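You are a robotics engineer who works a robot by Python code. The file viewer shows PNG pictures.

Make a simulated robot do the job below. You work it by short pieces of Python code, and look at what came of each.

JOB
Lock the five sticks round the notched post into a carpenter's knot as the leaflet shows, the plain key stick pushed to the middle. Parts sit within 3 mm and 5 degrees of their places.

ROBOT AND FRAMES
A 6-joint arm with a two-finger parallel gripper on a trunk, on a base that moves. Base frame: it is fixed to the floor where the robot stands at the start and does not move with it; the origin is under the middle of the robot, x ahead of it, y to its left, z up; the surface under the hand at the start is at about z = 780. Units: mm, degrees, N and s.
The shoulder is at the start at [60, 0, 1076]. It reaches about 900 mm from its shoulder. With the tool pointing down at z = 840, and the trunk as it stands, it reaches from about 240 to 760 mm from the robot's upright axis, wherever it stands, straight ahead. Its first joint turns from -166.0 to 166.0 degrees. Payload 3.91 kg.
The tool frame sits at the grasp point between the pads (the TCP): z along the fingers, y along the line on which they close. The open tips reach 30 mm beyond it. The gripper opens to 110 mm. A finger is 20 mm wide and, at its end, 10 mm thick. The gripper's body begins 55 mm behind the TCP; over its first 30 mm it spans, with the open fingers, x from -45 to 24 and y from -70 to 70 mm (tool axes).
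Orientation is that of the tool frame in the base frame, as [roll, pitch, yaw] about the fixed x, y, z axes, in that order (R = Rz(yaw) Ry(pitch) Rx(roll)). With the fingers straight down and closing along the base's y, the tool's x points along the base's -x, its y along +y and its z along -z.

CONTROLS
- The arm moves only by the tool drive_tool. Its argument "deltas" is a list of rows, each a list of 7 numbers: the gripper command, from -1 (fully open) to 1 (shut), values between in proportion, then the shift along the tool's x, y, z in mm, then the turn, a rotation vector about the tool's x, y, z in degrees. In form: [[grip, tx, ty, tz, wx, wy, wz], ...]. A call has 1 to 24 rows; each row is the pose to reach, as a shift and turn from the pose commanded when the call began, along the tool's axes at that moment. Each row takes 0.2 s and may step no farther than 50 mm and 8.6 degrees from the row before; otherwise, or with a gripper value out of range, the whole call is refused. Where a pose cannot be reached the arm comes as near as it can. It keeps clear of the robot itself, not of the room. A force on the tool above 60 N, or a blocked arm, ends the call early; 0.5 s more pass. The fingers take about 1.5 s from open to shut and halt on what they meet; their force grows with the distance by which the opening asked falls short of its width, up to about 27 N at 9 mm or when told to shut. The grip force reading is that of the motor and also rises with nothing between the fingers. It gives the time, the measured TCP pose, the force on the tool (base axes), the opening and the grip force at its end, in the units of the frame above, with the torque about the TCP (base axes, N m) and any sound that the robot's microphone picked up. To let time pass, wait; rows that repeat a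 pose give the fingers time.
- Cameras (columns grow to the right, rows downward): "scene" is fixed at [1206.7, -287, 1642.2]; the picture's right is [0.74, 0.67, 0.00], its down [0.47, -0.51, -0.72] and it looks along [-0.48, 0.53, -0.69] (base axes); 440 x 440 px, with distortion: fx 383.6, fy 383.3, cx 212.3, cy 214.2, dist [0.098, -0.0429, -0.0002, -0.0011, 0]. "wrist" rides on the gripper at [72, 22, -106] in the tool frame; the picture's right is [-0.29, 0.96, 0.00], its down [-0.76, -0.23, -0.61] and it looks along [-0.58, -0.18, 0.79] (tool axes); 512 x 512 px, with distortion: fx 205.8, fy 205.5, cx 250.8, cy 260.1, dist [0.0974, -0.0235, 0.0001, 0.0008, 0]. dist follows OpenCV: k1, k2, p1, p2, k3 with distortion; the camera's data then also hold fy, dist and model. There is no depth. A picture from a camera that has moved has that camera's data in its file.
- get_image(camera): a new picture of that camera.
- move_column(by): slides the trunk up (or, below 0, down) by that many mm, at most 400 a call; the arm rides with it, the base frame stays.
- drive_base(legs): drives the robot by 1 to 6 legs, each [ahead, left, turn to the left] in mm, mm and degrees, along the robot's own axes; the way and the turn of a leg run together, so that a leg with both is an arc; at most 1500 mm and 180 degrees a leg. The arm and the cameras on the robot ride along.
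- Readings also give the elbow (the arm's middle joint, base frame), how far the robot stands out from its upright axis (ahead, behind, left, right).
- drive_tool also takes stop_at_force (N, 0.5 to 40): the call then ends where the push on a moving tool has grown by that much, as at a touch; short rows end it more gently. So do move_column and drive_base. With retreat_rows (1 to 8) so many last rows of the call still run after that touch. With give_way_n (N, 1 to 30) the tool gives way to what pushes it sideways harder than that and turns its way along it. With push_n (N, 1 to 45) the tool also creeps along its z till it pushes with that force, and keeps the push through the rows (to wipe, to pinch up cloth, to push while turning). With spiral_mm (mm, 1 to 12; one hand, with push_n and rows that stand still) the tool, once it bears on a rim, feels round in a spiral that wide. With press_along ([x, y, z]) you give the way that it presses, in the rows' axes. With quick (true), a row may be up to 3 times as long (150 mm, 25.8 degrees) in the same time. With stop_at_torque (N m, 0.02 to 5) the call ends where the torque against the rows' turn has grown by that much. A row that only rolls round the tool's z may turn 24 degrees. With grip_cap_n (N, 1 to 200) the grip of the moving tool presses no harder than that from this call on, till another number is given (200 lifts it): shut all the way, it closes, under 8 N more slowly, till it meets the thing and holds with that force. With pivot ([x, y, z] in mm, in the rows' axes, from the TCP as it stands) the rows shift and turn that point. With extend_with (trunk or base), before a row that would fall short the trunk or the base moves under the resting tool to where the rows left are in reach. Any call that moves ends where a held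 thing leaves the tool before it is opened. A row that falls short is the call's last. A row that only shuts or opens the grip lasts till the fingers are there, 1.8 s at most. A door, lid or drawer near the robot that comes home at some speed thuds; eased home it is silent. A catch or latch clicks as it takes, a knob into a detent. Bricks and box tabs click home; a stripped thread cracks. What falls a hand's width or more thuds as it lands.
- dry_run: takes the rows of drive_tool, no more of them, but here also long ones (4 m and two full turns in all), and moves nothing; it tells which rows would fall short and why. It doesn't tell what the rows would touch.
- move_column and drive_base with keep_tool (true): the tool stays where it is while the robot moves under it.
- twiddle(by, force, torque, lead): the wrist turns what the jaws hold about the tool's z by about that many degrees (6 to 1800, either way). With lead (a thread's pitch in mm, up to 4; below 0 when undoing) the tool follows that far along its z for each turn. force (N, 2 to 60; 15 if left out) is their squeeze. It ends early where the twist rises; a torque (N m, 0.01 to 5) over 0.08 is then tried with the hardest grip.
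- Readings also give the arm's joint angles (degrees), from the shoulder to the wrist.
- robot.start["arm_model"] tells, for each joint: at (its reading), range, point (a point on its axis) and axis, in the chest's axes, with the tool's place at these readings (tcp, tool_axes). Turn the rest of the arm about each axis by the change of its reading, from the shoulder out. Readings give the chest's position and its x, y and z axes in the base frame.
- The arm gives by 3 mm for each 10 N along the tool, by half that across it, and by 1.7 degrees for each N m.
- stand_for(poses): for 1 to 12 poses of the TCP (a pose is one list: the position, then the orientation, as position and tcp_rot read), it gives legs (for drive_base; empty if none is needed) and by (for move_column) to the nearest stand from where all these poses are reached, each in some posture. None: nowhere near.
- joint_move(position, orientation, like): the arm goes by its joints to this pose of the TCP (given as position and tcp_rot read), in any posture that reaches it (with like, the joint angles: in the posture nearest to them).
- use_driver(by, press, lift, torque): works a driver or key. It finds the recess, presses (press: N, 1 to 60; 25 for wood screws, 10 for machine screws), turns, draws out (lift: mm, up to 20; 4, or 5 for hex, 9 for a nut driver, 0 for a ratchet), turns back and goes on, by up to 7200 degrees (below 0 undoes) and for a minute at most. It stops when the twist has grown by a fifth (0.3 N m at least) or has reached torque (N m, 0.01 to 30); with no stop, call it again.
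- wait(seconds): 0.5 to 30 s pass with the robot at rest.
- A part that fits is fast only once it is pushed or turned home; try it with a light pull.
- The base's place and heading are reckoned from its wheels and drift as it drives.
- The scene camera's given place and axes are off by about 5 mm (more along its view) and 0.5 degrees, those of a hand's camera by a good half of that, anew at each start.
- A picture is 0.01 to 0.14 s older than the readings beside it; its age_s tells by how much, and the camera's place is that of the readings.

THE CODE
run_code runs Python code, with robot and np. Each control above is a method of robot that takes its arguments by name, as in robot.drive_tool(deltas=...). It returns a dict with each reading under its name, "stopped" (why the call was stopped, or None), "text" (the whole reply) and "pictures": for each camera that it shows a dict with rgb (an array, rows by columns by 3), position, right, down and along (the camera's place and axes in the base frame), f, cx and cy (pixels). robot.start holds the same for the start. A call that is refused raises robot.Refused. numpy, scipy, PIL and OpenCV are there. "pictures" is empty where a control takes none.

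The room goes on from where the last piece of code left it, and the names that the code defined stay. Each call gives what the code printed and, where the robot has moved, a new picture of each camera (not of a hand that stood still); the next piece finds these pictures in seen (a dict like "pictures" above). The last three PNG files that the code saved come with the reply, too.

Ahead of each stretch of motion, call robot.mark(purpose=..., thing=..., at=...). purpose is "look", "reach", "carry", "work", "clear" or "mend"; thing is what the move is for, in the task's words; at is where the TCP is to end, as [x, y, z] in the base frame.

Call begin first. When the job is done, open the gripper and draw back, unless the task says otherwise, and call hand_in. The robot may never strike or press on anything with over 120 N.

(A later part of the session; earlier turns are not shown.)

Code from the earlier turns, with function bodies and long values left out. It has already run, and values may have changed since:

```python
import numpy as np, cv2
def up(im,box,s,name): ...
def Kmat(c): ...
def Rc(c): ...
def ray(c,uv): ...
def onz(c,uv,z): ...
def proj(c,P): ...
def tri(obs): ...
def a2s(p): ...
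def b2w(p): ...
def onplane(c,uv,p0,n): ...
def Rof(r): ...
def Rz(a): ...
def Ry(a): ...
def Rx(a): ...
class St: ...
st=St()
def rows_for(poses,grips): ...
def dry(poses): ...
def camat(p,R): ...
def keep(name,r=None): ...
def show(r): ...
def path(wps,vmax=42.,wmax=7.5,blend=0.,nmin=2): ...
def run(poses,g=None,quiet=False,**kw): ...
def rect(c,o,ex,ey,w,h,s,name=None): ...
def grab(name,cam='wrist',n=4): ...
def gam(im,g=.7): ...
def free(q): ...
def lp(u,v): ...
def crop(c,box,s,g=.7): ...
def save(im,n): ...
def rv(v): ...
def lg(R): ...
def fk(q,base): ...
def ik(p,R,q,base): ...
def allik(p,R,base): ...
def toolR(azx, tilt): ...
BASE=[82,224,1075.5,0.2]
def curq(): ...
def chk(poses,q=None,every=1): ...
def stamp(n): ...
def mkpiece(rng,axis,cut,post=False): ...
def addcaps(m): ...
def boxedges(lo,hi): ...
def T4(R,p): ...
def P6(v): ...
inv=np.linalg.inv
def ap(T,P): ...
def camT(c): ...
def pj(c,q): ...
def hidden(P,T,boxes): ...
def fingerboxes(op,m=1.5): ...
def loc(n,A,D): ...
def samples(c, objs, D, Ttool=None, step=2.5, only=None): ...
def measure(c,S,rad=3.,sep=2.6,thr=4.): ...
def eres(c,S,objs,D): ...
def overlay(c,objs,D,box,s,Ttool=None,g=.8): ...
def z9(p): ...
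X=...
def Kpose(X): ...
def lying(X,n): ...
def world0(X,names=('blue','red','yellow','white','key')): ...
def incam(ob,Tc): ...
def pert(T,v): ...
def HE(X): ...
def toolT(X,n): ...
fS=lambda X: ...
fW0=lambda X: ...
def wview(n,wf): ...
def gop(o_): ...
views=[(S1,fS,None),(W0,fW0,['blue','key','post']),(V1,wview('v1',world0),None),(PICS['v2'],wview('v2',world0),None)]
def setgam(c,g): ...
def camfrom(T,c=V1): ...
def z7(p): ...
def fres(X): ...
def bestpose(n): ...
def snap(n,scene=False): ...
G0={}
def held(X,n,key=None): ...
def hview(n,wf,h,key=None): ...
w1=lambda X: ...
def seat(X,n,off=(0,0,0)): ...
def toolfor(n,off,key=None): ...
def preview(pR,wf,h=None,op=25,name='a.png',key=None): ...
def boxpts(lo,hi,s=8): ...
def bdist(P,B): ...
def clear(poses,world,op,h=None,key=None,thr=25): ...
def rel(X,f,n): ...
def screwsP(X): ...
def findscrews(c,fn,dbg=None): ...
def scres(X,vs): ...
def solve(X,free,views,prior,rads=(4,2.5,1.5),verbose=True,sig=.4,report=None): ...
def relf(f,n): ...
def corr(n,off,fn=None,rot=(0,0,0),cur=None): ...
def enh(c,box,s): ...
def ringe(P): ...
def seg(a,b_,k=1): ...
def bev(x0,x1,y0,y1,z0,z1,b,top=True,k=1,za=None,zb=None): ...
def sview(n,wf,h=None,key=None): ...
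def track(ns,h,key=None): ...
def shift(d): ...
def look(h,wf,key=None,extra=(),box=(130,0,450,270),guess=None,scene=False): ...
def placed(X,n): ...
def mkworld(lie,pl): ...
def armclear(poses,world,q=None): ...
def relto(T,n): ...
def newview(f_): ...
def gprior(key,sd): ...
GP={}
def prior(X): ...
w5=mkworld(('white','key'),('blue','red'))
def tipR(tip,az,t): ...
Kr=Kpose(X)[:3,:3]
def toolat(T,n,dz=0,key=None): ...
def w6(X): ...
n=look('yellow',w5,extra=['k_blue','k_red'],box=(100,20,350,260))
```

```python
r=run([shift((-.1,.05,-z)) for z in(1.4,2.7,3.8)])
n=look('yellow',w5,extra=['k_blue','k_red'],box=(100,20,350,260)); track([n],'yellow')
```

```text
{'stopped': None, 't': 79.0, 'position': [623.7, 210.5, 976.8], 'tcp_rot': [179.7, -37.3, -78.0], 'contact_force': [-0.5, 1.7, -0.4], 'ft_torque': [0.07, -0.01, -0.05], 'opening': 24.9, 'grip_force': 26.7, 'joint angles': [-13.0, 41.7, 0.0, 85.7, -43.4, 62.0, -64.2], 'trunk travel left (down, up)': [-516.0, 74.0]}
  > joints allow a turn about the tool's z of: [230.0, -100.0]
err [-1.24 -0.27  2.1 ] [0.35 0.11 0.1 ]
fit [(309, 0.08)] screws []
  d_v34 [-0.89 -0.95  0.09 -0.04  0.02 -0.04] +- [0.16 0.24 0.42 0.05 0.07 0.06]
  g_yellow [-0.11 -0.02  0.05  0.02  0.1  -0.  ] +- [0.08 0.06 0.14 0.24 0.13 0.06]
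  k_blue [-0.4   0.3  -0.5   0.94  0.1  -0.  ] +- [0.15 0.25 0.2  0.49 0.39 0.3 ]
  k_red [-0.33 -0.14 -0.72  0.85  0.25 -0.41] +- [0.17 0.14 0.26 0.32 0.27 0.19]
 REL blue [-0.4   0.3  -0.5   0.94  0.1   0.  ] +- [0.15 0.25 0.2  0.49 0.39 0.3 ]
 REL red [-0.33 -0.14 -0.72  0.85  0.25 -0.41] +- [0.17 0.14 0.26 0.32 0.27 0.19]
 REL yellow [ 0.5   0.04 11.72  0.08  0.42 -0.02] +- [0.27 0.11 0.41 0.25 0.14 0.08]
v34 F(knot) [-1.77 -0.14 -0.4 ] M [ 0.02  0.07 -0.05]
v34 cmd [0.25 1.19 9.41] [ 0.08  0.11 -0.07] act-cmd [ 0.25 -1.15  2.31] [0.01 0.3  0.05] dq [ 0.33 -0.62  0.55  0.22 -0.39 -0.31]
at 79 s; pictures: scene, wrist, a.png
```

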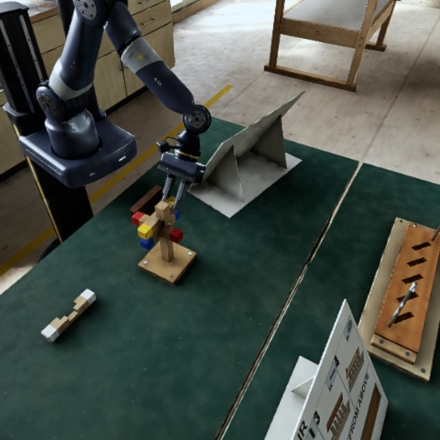

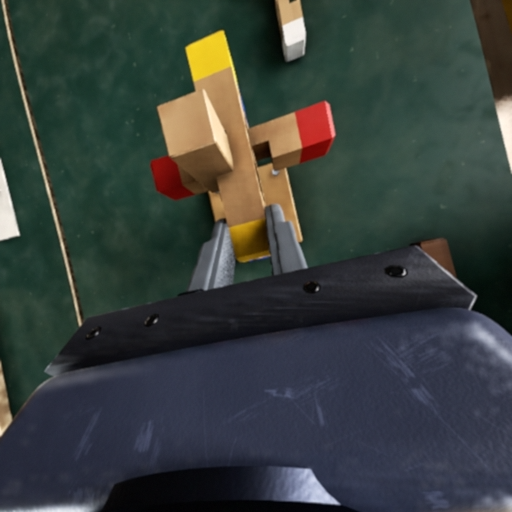

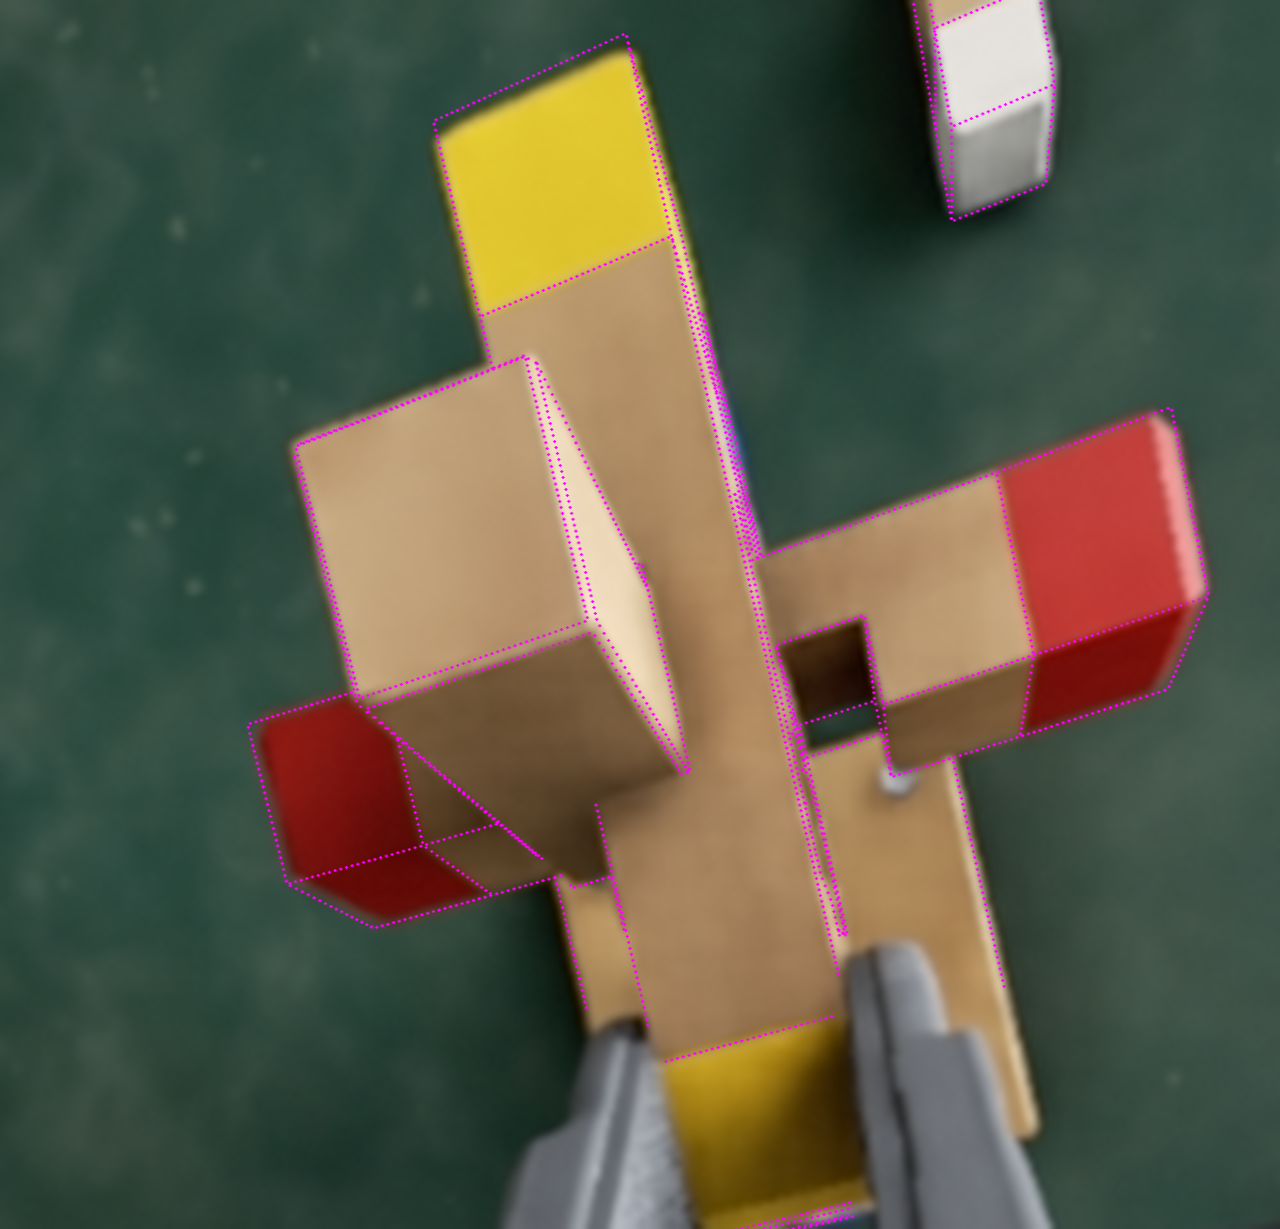

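```python
r=run([shift((-.4,-.3,-.6)),shift((-.4,-.3,-1.8))])
n=look('yellow',w5,extra=['k_blue','k_red'],box=(100,20,350,260)); track([n],'yellow')
```

```text
{'stopped': None, 't': 79.6, 'position': [622.4, 211.6, 972.6], 'tcp_rot': [179.7, -37.3, -78.0], 'contact_force': [-1.8, 0.7, -0.9], 'ft_torque': [0.01, -0.02, 0.01], 'opening': 24.9, 'grip_force': 27.0, 'joint angles': [-13.1, 42.0, 0.0, 85.9, -43.5, 61.7, -63.8], 'trunk travel left (down, up)': [-516.0, 74.0]}
  > joints allow a turn about the tool's z of: [230.0, -100.0]
err [-2.16  0.5  -0.3 ] [0.35 0.11 0.1 ]
fit [(323, 0.09)] screws []
  d_v35 [ 0.35 -0.99  0.77 -0.09  0.    0.01] +- [0.14 0.21 0.38 0.05 0.07 0.05]
  g_yellow [-0.11 -0.02  0.04 -0.    0.1  -0.  ] +- [0.08 0.06 0.14 0.25 0.12 0.06]
  k_blue [-0.4   0.3  -0.5   0.94  0.1   0.  ] +- [0.15 0.25 0.2  0.49 0.39 0.3 ]
  k_red [-0.4  -0.19 -0.85  0.88  0.18 -0.35] +- [0.16 0.12 0.25 0.29 0.24 0.18]
 REL blue [-0.4   0.3  -0.5   0.94  0.1   0.  ] +- [0.15 0.25 0.2  0.49 0.39 0.3 ]
 REL red [-0.4  -0.19 -0.85  0.88  0.18 -0.35] +- [0.16 0.12 0.25 0.29 0.24 0.18]
 REL yellow [-0.25 -0.15  8.6   0.05  0.39  0.02] +- [0.24 0.1  0.38 0.26 0.13 0.08]
v35 F(knot) [-1.05 -1.62 -0.9 ] M [0.02 0.01 0.01]
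v35 cmd [-0.15  0.9   7.61] [ 0.06  0.11 -0.07] act-cmd [-0.1  -1.05  0.99] [-0.01  0.28  0.09] dq [ 0.28 -0.48  0.64  0.2  -0.52 -0.16]
at 80 s; pictures: scene, wrist, a.png
```

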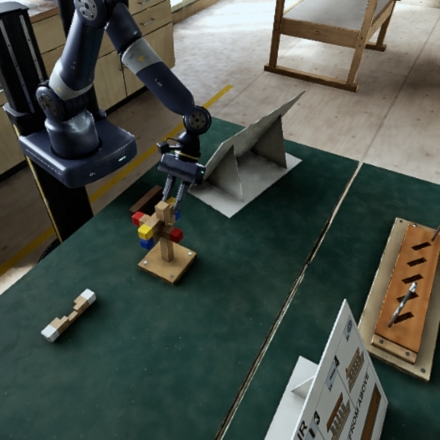

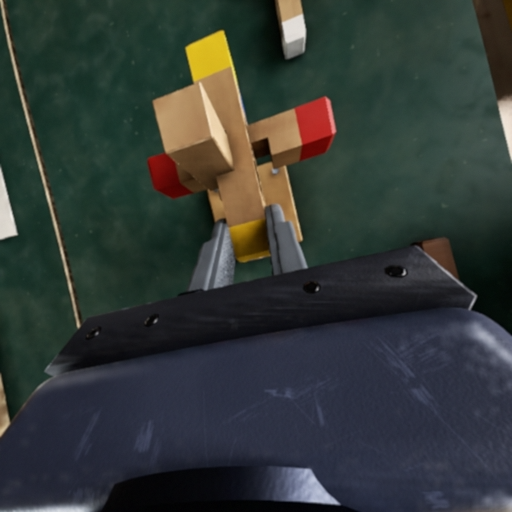

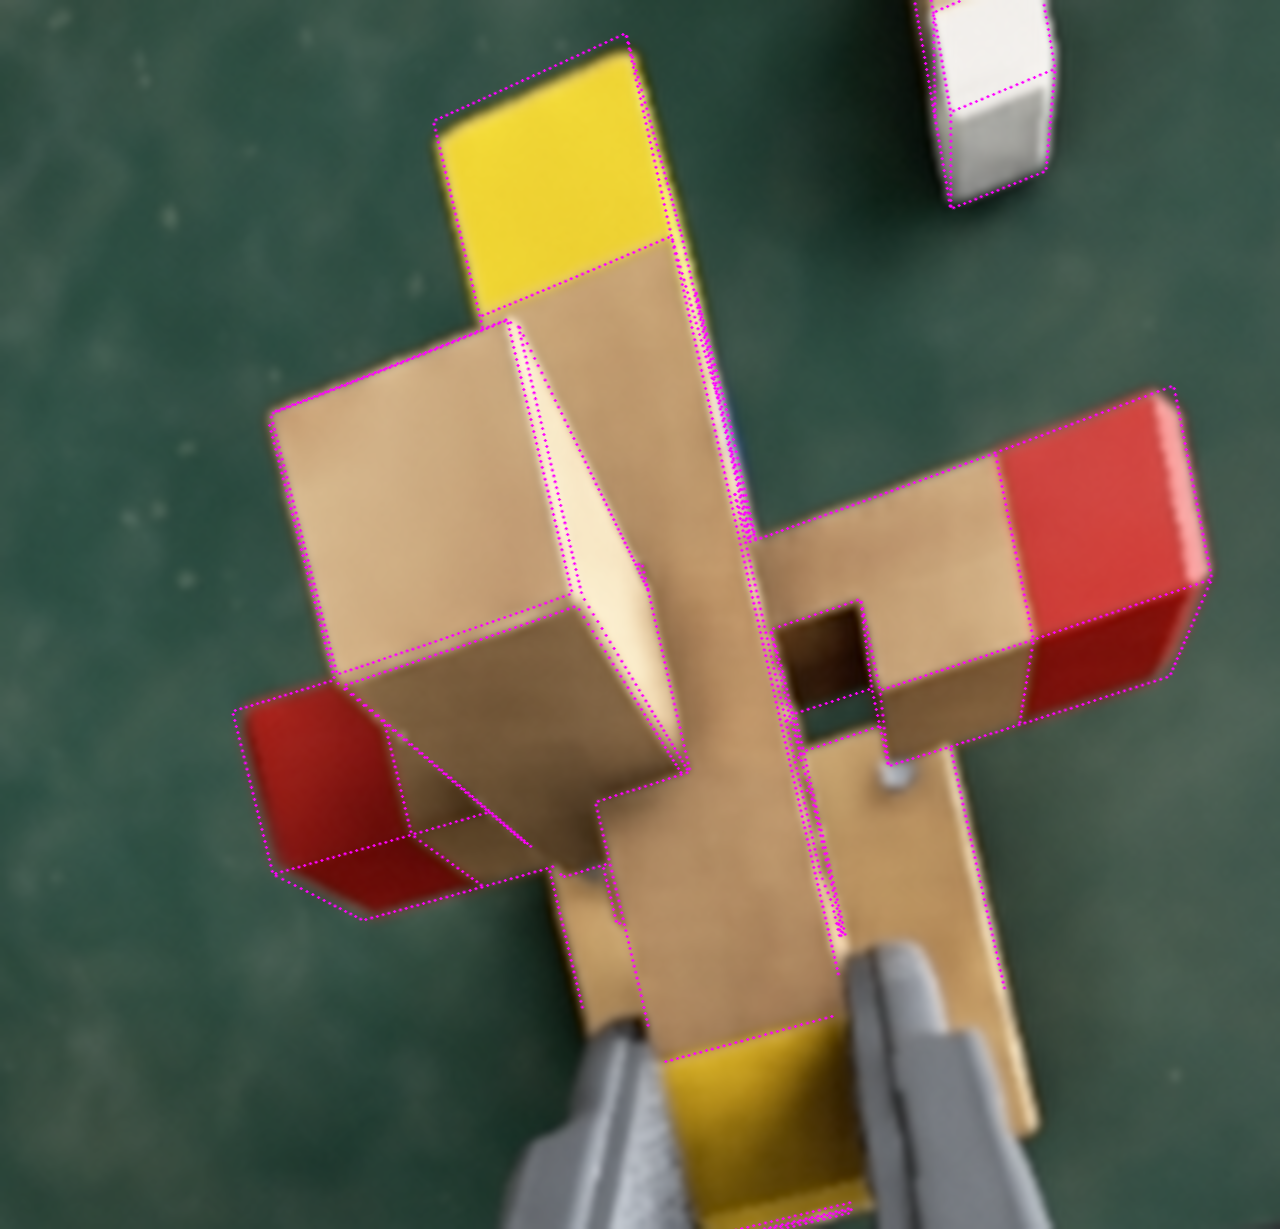

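```python
r=run([shift((0,-.1,-z)) for z in(2,4.8,7.2,8.5,9.3)],stop_at_force=6)
n=look('yellow',w5,extra=['k_blue','k_red'],box=(100,20,350,260)); track([n],'yellow')
```

```text
{'stopped': None, 't': 80.9, 'position': [622.2, 210.6, 965.4], 'tcp_rot': [179.8, -37.3, -78.1], 'contact_force': [0.6, 0.0, -0.6], 'ft_torque': [0.02, 0.01, 0.0], 'opening': 24.9, 'grip_force': 27.2, 'joint angles': [-13.0, 42.9, 0.0, 86.2, -44.0, 60.8, -62.9], 'trunk travel left (down, up)': [-516.0, 74.0]}
  > joints allow a turn about the tool's z of: [230.0, -110.0]
err [-2.26 -0.48  1.8 ] [0.37 0.03 0.06]
fit [(343, 0.08)] screws []
  d_v36 [ 0.11 -0.58  0.45 -0.08  0.03  0.  ] +- [0.13 0.19 0.34 0.05 0.06 0.05]
  g_yellow [-0.11 -0.01  0.05  0.    0.09  0.01] +- [0.08 0.06 0.14 0.25 0.12 0.07]
  k_blue [-0.4   0.3  -0.5   0.94  0.1  -0.  ] +- [0.15 0.25 0.2  0.49 0.39 0.3 ]
  k_red [-0.37 -0.15 -0.82  0.88  0.19 -0.38] +- [0.16 0.1  0.24 0.27 0.22 0.18]
 REL blue [-0.4   0.3  -0.5   0.94  0.1   0.  ] +- [0.15 0.25 0.2  0.49 0.39 0.3 ]
 REL red [-0.37 -0.15 -0.82  0.88  0.19 -0.38] +- [0.16 0.1  0.24 0.27 0.22 0.18]
 REL yellow [ 0.11 -0.12 -0.14  0.06  0.38  0.01] +- [0.22 0.09 0.34 0.26 0.13 0.08]
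v36 F(knot) [ 0.12  0.59 -0.6 ] M [-0.01  0.02  0.  ]
v36 cmd [-0.15  0.8  -1.69] [ 0.06  0.1  -0.05] act-cmd [ 0.26 -0.92  1.55] [0.   0.28 0.06] dq [ 0.38 -0.58  0.68  0.17 -0.52 -0.25]
at 81 s; pictures: scene, wrist, a.png
```

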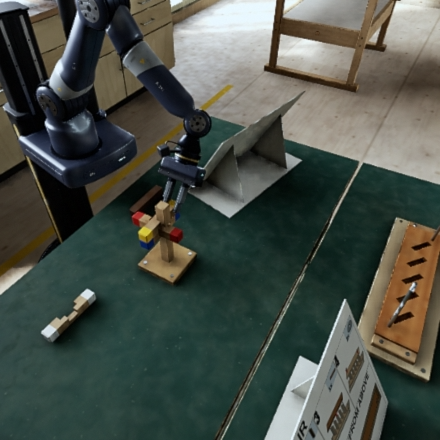

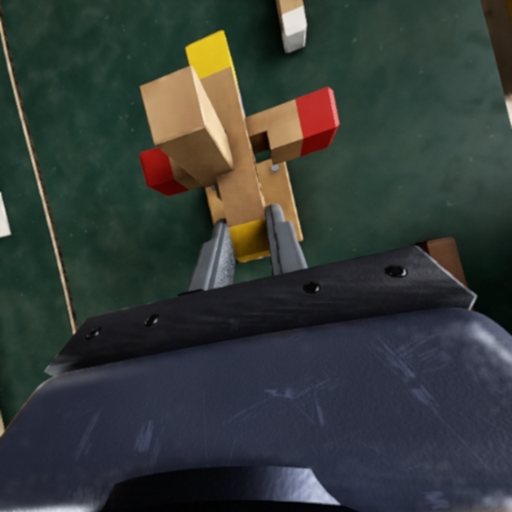

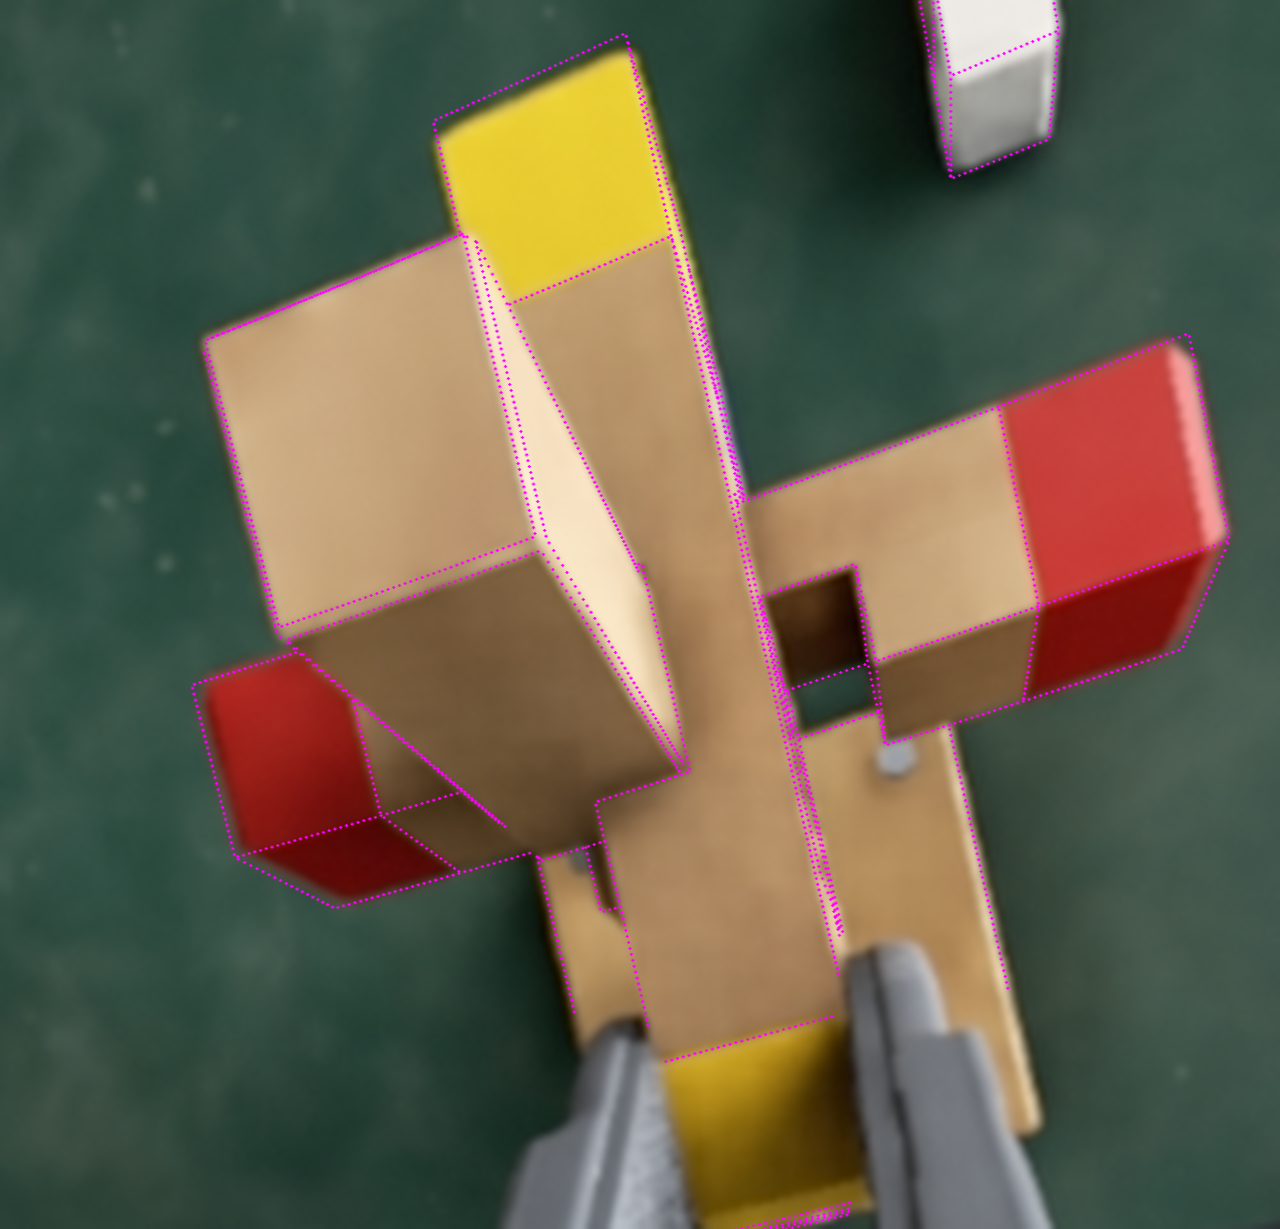

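```python
X['k_yellow']=np.array([0,-.1,-.8,.5,0,0.]); del GP['g_yellow']
w7=mkworld(('white','key'),('blue','red','yellow')); w8=mkworld(('key',),('blue','red','yellow'))
pb=shift((-8,-62,62))
robot.mark(purpose='clear',thing='yellow stick',at=pb[0].tolist())
p0=shift((0,0,-.3))
r=run([p0,p0],g=[gop(30),gop(52)],quiet=True)
ps=path([shift((-10,0,42)),pb],vmax=28,blend=.6); clear(ps,w7(X),52)
r=run(ps)
for k in('k_blue','k_red'): GP[k]=(X[k].copy(),np.array([.4,.4,.4,1,1,1.]))
n=look(None,w7,extra=['k_blue','k_red','k_yellow'],scene=True,box=(80,60,300,270)); CAL_y=views[-1]
Tw=lying(X,'white'); aw=X['white'][2]; t1=27; tau=28
pk=tipR(ap(Tw,[0,0,48])+[0,0,-12.8+3.5+10*np.sin(np.radians(t1))],aw+270,t1)
print('pick',[q.round() for q in allik(*pk,BASE)]); clear([pk],w8(X),52,thr=70); armclear([pk],w8(X),q=[30,60,80,-50,40,-80])
for loc_ in([560,-110],[520,-70]):
  for psi in(60,75,90,105):
    a=tipR(loc_+[900],101.8+psi,t1-90); b_=tipR(loc_+[897],191.8+psi,-tau)
    print(loc_,psi,[q.round().tolist() for q in allik(*a,BASE)],[q.round().tolist() for q in allik(*b_,BASE)])
print('fin',[q.round() for q in allik(*tipR(ap(Kpose(X),[0,-12,44]),191.8,-tau),BASE)])
```

```text
near {('fing', 'blue'): (19.1, 0), ('fing', 'yellow'): (12.1, 0)}
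{'stopped': None, 't': 83.8, 'position': [560.9, 205.7, 1025.9], 'tcp_rot': [179.8, -37.4, -78.0], 'contact_force': [0.0, 0.4, -0.9], 'ft_torque': [0.0, -0.02, 0.01], 'opening': 52.3, 'grip_force': 0.1, 'joint angles': [-14.5, 29.0, 0.0, 96.5, -42.2, 64.3, -64.8], 'trunk travel left (down, up)': [-516.0, 74.0]}
  > joints allow a turn about the tool's z of: [230.0, -100.0]
err [-1.24 -0.55  0.3 ] [0.27 0.01 0.16]
fit [(330, 0.09)] screws [-0.27  0.32]
  d_v37 [-0.45 -0.01  0.86 -0.04 -0.06 -0.07] +- [0.28 0.18 0.44 0.05 0.07 0.04]
  k_blue [-0.42  0.43 -0.46  0.83  0.07 -0.07] +- [0.35 0.22 0.38 0.83 0.83 0.27]
  k_red [-0.29 -0.07 -0.8   0.98  0.15 -0.52] +- [0.24 0.24 0.35 0.61 0.37 0.31]
  k_yellow [ 0.23 -0.62 -0.86  0.78 -0.08 -0.09] +- [0.57 0.38 0.85 0.44 0.91 0.39]
 REL blue [-0.42  0.43 -0.46  0.83  0.07 -0.07] +- [0.35 0.22 0.38 0.83 0.83 0.27]
 REL red [-0.29 -0.07 -0.8   0.98  0.15 -0.52] +- [0.24 0.24 0.35 0.61 0.37 0.31]
 REL yellow [ 0.23 -0.62 -0.86  0.78 -0.08 -0.09] +- [0.57 0.38 0.85 0.44 0.91 0.39]
v37 F(knot) [-0.39  0.08 -0.9 ] M [ 0.02 -0.    0.01]
pick [array([ 25.,  60.,  84., -49.,  30., -83.]), array([ 25.,  60.,  84., 131., -30.,  97.])]
near {('body', 'blue'): (30.1, 0), ('body', 'yellow'): (33.6, 0), ('body', 'table'): (63.4, 0), ('wrist', 'post'): (54.2, 0), ('wrist', 'blue'): (32.8, 0), ('wrist', 'red'): (53.3, 0), ('wrist', 'yellow'): (26.4, 0), ('fing', 'table'): (3.5, 0)}
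arm near {'post': (82, 0), 'blue': (59, 0), 'red': (53, 0), 'yellow': (44, 0)}
[560, -110] 60 [[51.0, 50.0, 110.0, -41.0, -47.0, 15.0], [51.0, 50.0, 110.0, 139.0, 47.0, -165.0]] [[49.0, 59.0, 58.0, 24.0, 79.0, -129.0], [49.0, 59.0, 58.0, -156.0, -79.0, 51.0]]
[560, -110] 75 [[57.0, 52.0, 103.0, 112.0, 51.0, -154.0], [57.0, 52.0, 103.0, -68.0, -51.0, 26.0]] [[47.0, 63.0, 51.0, 20.0, 87.0, -139.0], [47.0, 63.0, 51.0, -160.0, -87.0, 41.0]]
[560, -110] 90 [[61.0, 55.0, 93.0, 90.0, 58.0, -144.0], [61.0, 55.0, 93.0, -91.0, -58.0, 36.0]] [[45.0, 66.0, 45.0, 15.0, 93.0, -149.0]]
[560, -110] 105 [[62.0, 59.0, 82.0, 73.0, 68.0, -137.0], [62.0, 59.0, 82.0, -107.0, -68.0, 43.0]] [[43.0, 68.0, 40.0, 10.0, 98.0, -160.0]]
[520, -70] 60 [[52.0, 48.0, 120.0, -38.0, -53.0, 8.0], [52.0, 48.0, 120.0, 142.0, 53.0, -172.0]] [[49.0, 52.0, 73.0, 25.0, 72.0, -133.0], [49.0, 52.0, 73.0, -155.0, -72.0, 47.0]]
[520, -70] 75 [[59.0, 49.0, 113.0, 115.0, 54.0, -162.0], [59.0, 49.0, 113.0, -65.0, -54.0, 18.0]] [[48.0, 55.0, 67.0, 20.0, 79.0, -142.0], [48.0, 55.0, 67.0, -160.0, -79.0, 38.0]]
[520, -70] 90 [[63.0, 52.0, 104.0, 92.0, 59.0, -152.0], [63.0, 52.0, 104.0, -88.0, -59.0, 28.0]] [[45.0, 57.0, 62.0, 15.0, 84.0, -151.0]]
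[520, -70] 105 [[64.0, 55.0, 93.0, 75.0, 68.0, -145.0], [64.0, 55.0, 93.0, -105.0, -68.0, 35.0]] [[43.0, 59.0, 59.0, 10.0, 89.0, -162.0]]
fin [array([ 15.,  28., 100.,  26.,  29., -47.]), array([  15.,   28.,  100., -154.,  -29.,  133.])]
at 84 s; pictures: scene, wrist, a.png
```

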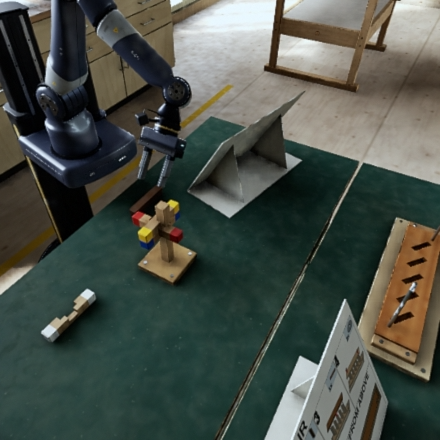

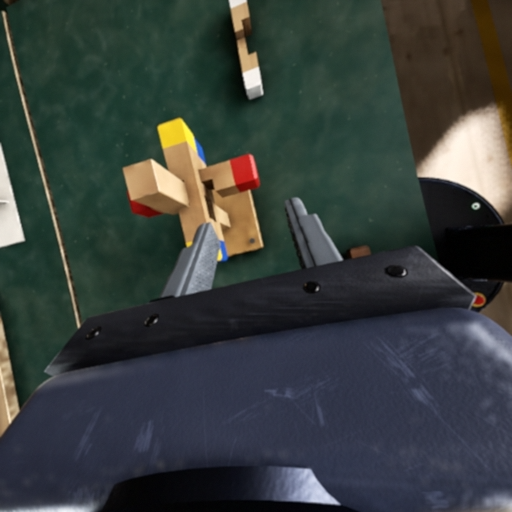

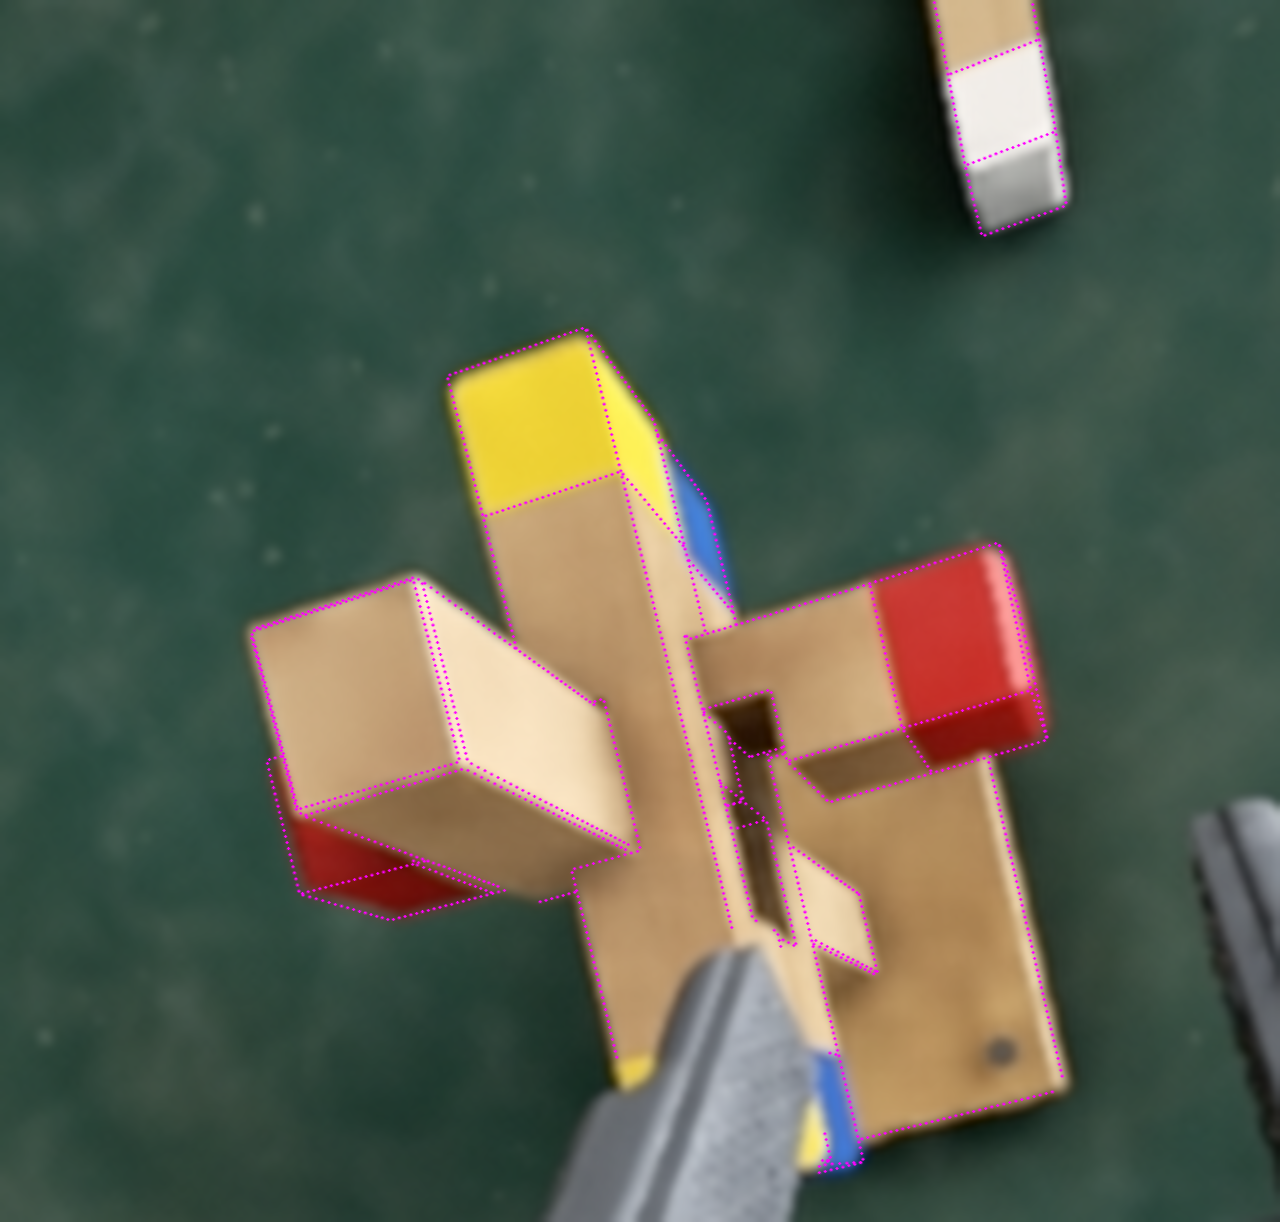

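```python
t1=24
pk=tipR(ap(Tw,[0,0,49])+[0,0,-12.8+3.5+10*np.sin(np.radians(t1))],aw+270,t1)
pre=pk[0]+[0,0,38]
ps=path([([560,40,1015],toolR(281,30)),([582,-68,935],pk[1]),(pre,pk[1])],blend=1)
chk(ps+[pk],every=2); clear(ps+[pk],w7(X),52,thr=50); armclear(ps+[pk],w7(X))
```

```text
0 [ 562.  187. 1024.] [-12.  29.  97. -43.  62. -67.] 
2 [ 561.  108. 1019.] [  1.  28.  98. -41.  54. -77.] 
4 [ 563.   33. 1005.] [ 13.  30.  96. -38.  48. -89.] 
6 [574. -30. 963.] [ 22.  38.  90. -34.  42. -98.] 
8 [584. -68. 904.] [  26.   48.   85.  -33.   37. -101.] 
10 [589. -70. 853.] [ 26.  55.  84. -37.  33. -96.] 
11 [589. -70. 815.] [ 26.  60.  83. -42.  30. -91.] 
near {('fing', 'post'): (32.7, 0), ('fing', 'yellow'): (41.5, 0), ('fing', 'red'): (47.1, 2), ('body', 'post'): (42.1, 3), ('body', 'yellow'): (35.0, 10), ('body', 'blue'): (35.8, 11), ('wrist', 'yellow'): (30.5, 11), ('fing', 'white'): (13.2, 11), ('fing', 'table'): (3.5, 11), ('wrist', 'blue'): (38.5, 11)}
arm near {'yellow': (51, 11), 'red': (64, 11), 'post': (89, 11), 'blue': (66, 11)}
at 84 s; pictures: none, as the robot has not moved
```

```python
robot.mark(purpose='reach',thing='white stick',at=pk[0].tolist())
r=run(ps)
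n,v=newview(lambda n:wview(n,w7))
SS=solve(X,['d_'+n],[v],prior,rads=(6,3,1.5)); relto(lying(X,'white'),n)
ob,Tt=v[1](X); save(overlay(v[0],ob,X['D'],(130,0,380,280),4,Tt),'a.png')
```

```text
{'stopped': None, 't': 86.9, 'position': [587.7, -68.4, 854.6], 'tcp_rot': [179.7, -24.1, -80.2], 'contact_force': [0.0, 0.6, -0.2], 'ft_torque': [0.0, 0.0, -0.03], 'opening': 52.3, 'grip_force': 0.1, 'joint angles': [26.3, 54.3, 0.0, 84.0, -37.8, 33.0, -95.3], 'trunk travel left (down, up)': [-516.0, 74.0]}
  > joints allow a turn about the tool's z of: [270.0, -70.0]
err [-0.84  1.14  1.29] [-0.15  0.25 -0.18]
fit [(141, 0.06)] screws []
  d_v38 [-0.07 -0.82 -0.06 -0.02 -0.    0.02] +- [0.12 0.11 0.25 0.09 0.09 0.05]
tip in piece [-34.54   1.1   48.65] axes x [-0.409, 0.0, -0.913] y [-0.004, 1.0, 0.002]
at 87 s; pictures: scene, wrist, a.png
```

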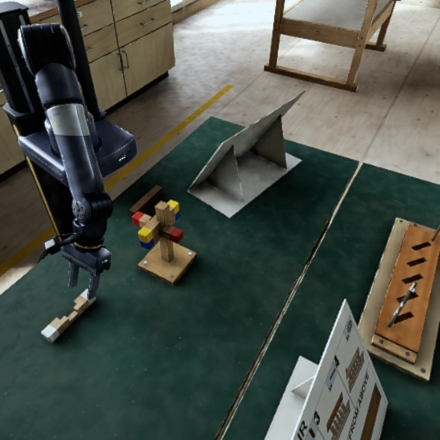

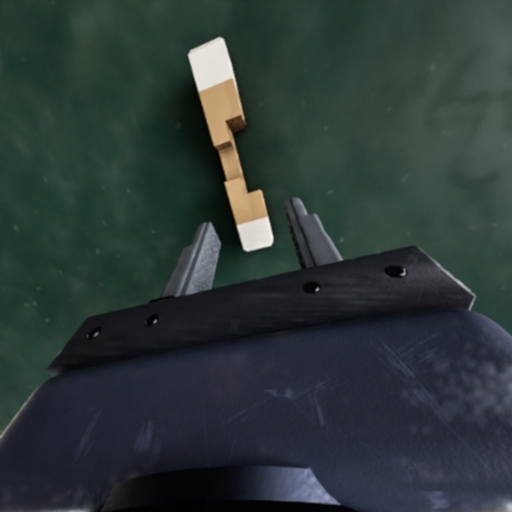

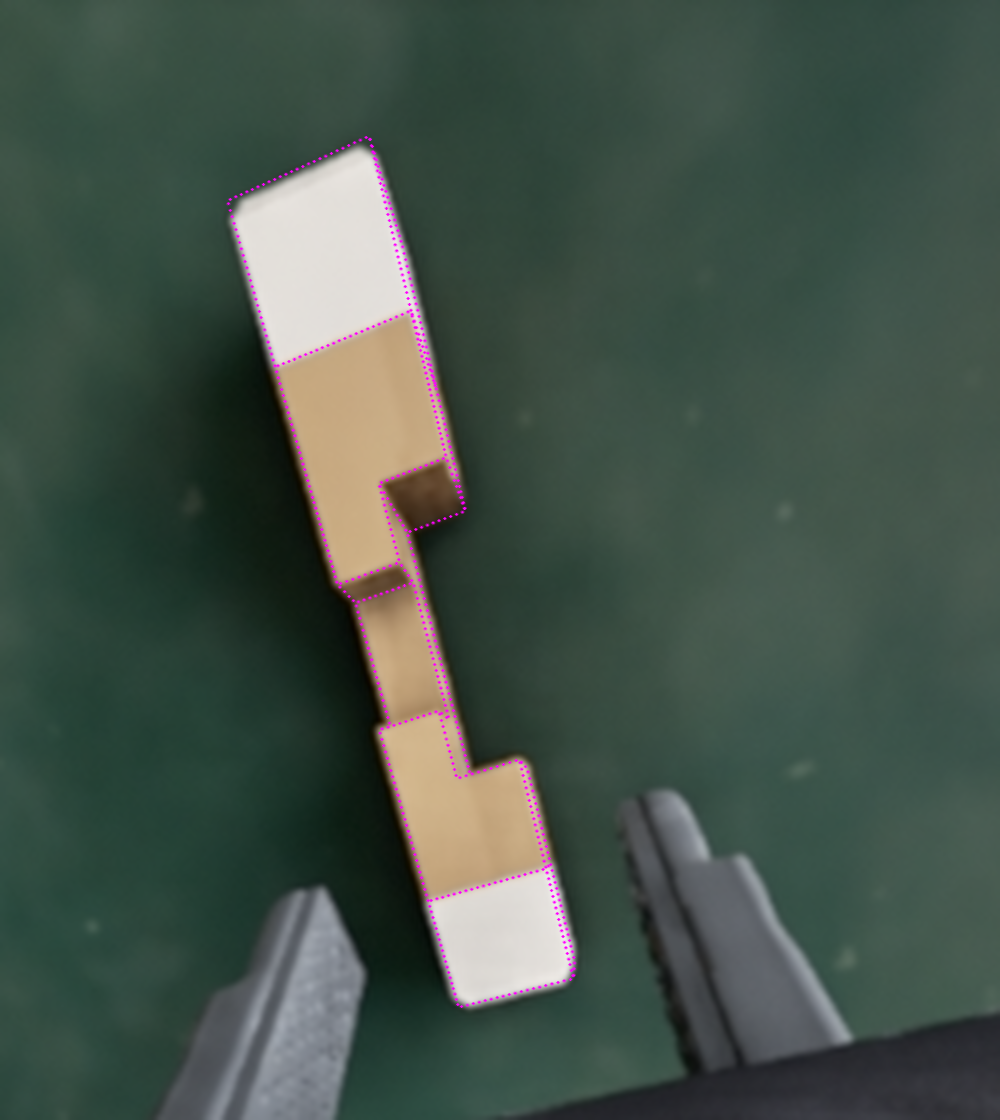

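```python
ps=path([(st.p+[0,0,-39.5]-.9*Tw[:3,1],st.R)],vmax=22)
r=run(ps+[ps[-1]],g=[st.g]*len(ps)+[1])
n,v=newview(lambda n:hview(n,w8,'white'))
G0['white']=inv(toolT(X,n))@lying(X,'white'); X['g_white']=np.zeros(6)
SS=solve(X,['g_white'],[v],prior,rads=(4,2,1.5)); print(held(X,'white'))
psi=95
TSw=T4(Rz(psi)@Kr,[575,-115,X['tz'][0]+72])
sp=toolat(TSw,'white',8)
ps=path([(st.p+[0,-8,62],toolR(272,14)),tipR([582,-105,925],238,-25),sp],blend=1,wmax=7.5)
chk(ps,every=2); clear(ps,w8(X),25,'white',thr=50); armclear(ps,w8(X))
```

```text
{'stopped': None, 't': 88.7, 'position': [590.0, -69.1, 814.2], 'tcp_rot': [179.7, -24.2, -80.1], 'contact_force': [1.2, 0.2, 1.8], 'ft_torque': [0.0, -0.02, -0.02], 'opening': 25.0, 'grip_force': 26.5, 'joint angles': [26.2, 59.7, 0.0, 82.4, -41.8, 30.1, -90.5], 'trunk travel left (down, up)': [-516.0, 74.0]}
  > joints allow a turn about the tool's z of: [260.0, -80.0]
err [0.57 0.29 0.39] [-0.24  0.24 -0.08]
fit [(187, 0.08)] screws []
  g_white [ 0.04 -1.17  0.38  0.35 -0.07 -0.2 ] +- [0.21 0.05 0.09 0.07 0.21 0.21]
[[-0.41 -0.01 -0.91 46.64]
 [-0.01  1.   -0.    0.38]
 [ 0.91  0.01 -0.41 44.78]
 [ 0.    0.    0.    1.  ]]
0 [589. -72. 831.] [ 27.  58.  81. -33.  33. -98.] 
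2 [588. -81. 883.] [  31.   53.   75.  -11.   46. -112.] 
4 [584. -92. 905.] [  36.   53.   71.    2.   54. -117.] 
6 [ 580. -103.  927.] [  41.   53.   66.   14.   63. -117.] 
8 [ 576. -113.  946.] [  46.   54.   63.   24.   71. -115.] 
10 [ 571. -117.  946.] [  50.   54.   67.   36.   68. -117.] 
12 [ 566. -118.  938.] [  54.   54.   74.   50.   63. -123.] 
14 [ 560. -120.  930.] [  57.   55.   80.   66.   61. -131.] 
16 [ 555. -121.  923.] [  60.   57.   86.   82.   62. -139.] 
17 [ 554. -122.  921.] [  60.   58.   87.   85.   63. -141.] 
near {('body', 'blue'): (46.8, 0), ('body', 'yellow'): (45.1, 0), ('wrist', 'yellow'): (41.4, 0), ('fing', 'table'): (19.4, 0), ('held', 'table'): (8.4, 17)}
arm near {'blue': (83, 0), 'red': (84, 0), 'yellow': (65, 0)}
at 89 s; pictures: scene, wrist
```

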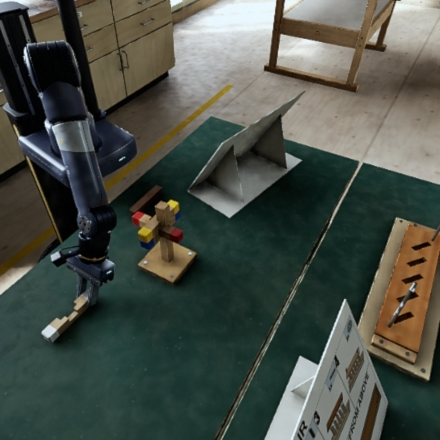

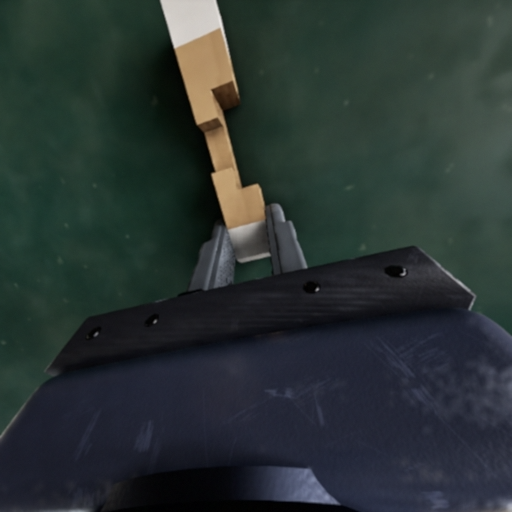

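```python
robot.mark(purpose='carry',thing='white stick (stood on end for a new grip)',at=toolat(TSw,'white')[0].tolist())
r=run(ps)
n,v=newview(lambda n:hview(n,w8,'white'))
SS=solve(X,['g_white','d_'+n],views[-2:],prior,rads=(3,2,1.5))
A=inv(TSw)@toolT(X,n)@held(X,'white'); print(A[:3,3],lg(A[:3,:3]))
ob,Tt=v[1](X); save(overlay(v[0],ob,X['D'],(100,0,512,300),3,Tt),'a.png')
```

```text
{'stopped': None, 't': 93.2, 'position': [553.4, -120.5, 921.2], 'tcp_rot': [-179.3, 65.9, -162.3], 'contact_force': [-0.6, 1.5, -0.1], 'ft_torque': [0.0, 0.02, -0.02], 'opening': 25.0, 'grip_force': 27.3, 'joint angles': [60.1, 57.4, 0.0, 87.1, 85.7, 63.0, -140.9], 'trunk travel left (down, up)': [-516.0, 74.0]}
  > joints allow a turn about the tool's z of: [310.0, -30.0]
err [-0.91  1.04 -0.04] [-0.   -0.14 -0.16]
fit [(186, 0.08), (413, 0.1)] screws []
  g_white [ 0.08 -1.16  0.33  0.37 -0.   -0.03] +- [0.16 0.04 0.07 0.04 0.15 0.14]
  d_v40 [-0.02 -1.21  0.59  0.01  0.04  0.02] +- [0.39 0.32 0.32 0.07 0.07 0.08]
[-1.19 -0.12  9.77] [ 0.06 -0.03  0.01]
at 93 s; pictures: scene, wrist, a.png
```

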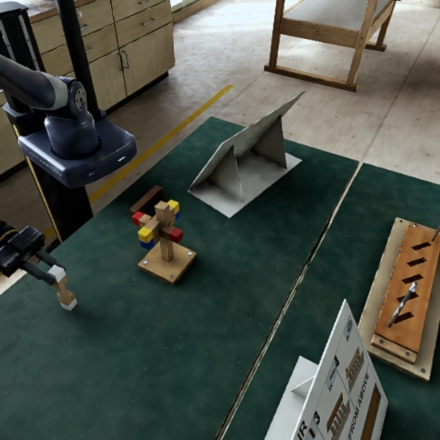

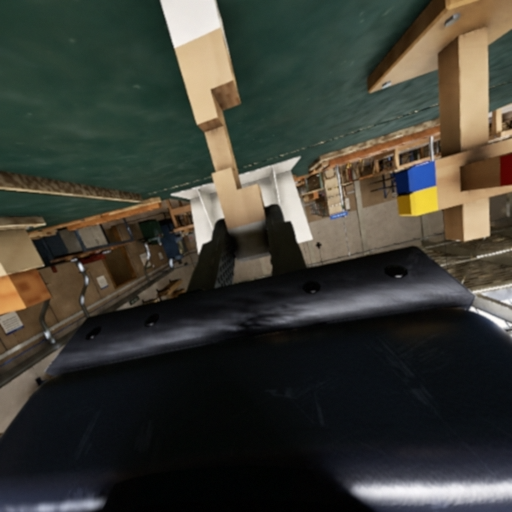

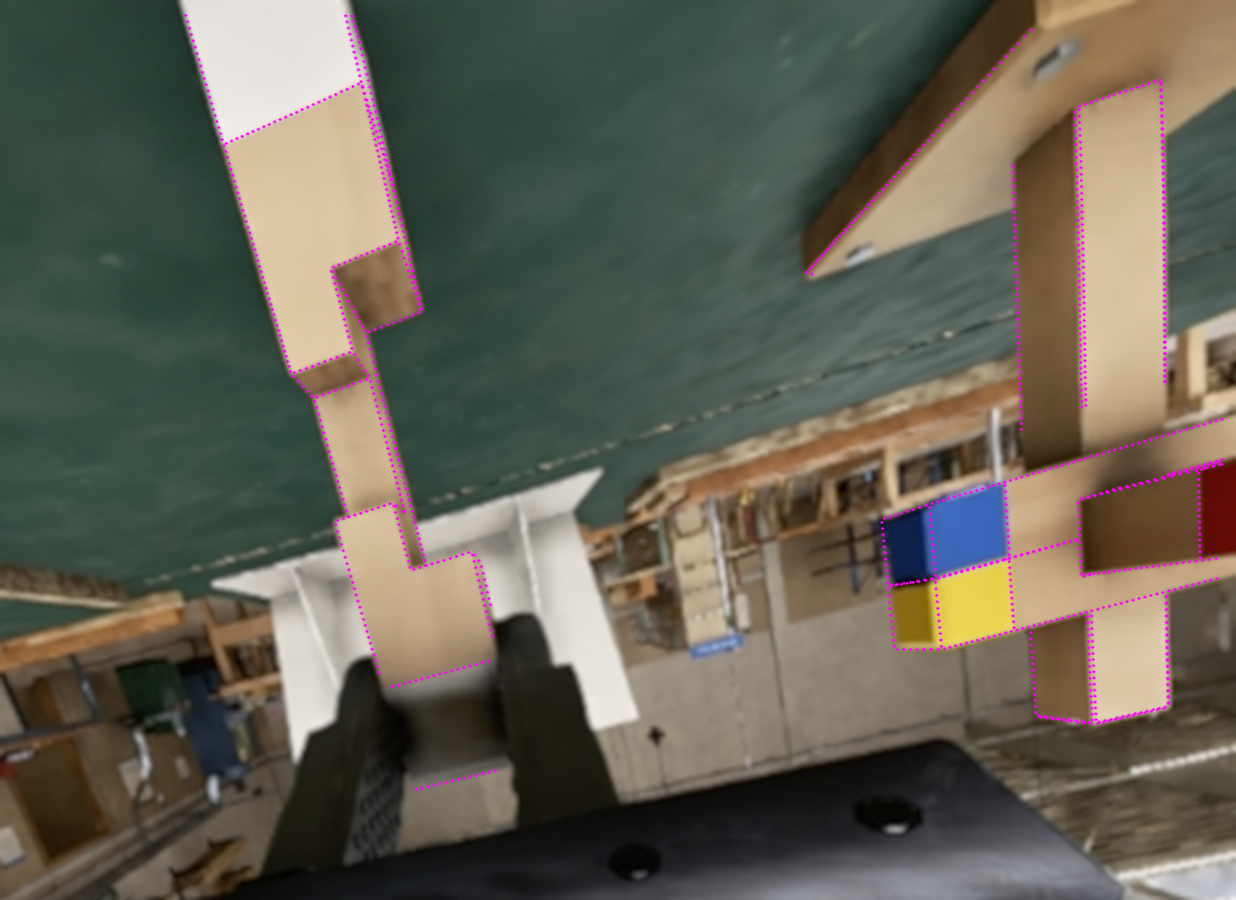

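```python
CAL_h=views[-1]; X['g_w1']=X['g_white'].copy(); Gw1=held(X,'white').copy()
r=run([(st.p+[0,0,-z],st.R) for z in(3.3,6.5,8.3,9.3,10.0)],stop_at_force=8)
n,v=newview(lambda n:hview(n,w8,'white'))
SS=solve(X,['d_'+n],[v],prior,rads=(3,2,1.5))
A=inv(TSw)@toolT(X,n)@held(X,'white'); print(A[:3,3],lg(A[:3,:3]))
```

```text
{'stopped': None, 't': 94.7, 'position': [554.1, -120.1, 912.6], 'tcp_rot': [-179.0, 66.1, -162.0], 'contact_force': [2.1, -0.5, 3.7], 'ft_torque': [0.03, -0.2, -0.01], 'opening': 25.0, 'grip_force': 27.7, 'joint angles': [60.1, 58.8, 0.0, 86.8, 86.4, 63.1, -142.4], 'trunk travel left (down, up)': [-516.0, 74.0]}
  > joints allow a turn about the tool's z of: [310.0, -30.0]
err [-0.21  1.44  1.36] [-0.06 -0.36 -0.14]
fit [(400, 0.1)] screws []
  d_v41 [ 0.09 -0.72  0.23 -0.03 -0.08 -0.02] +- [0.38 0.3  0.34 0.07 0.07 0.08]
[-0.28  0.77 -0.  ] [-0.17 -0.35  0.03]
at 95 s; pictures: scene, wrist
```

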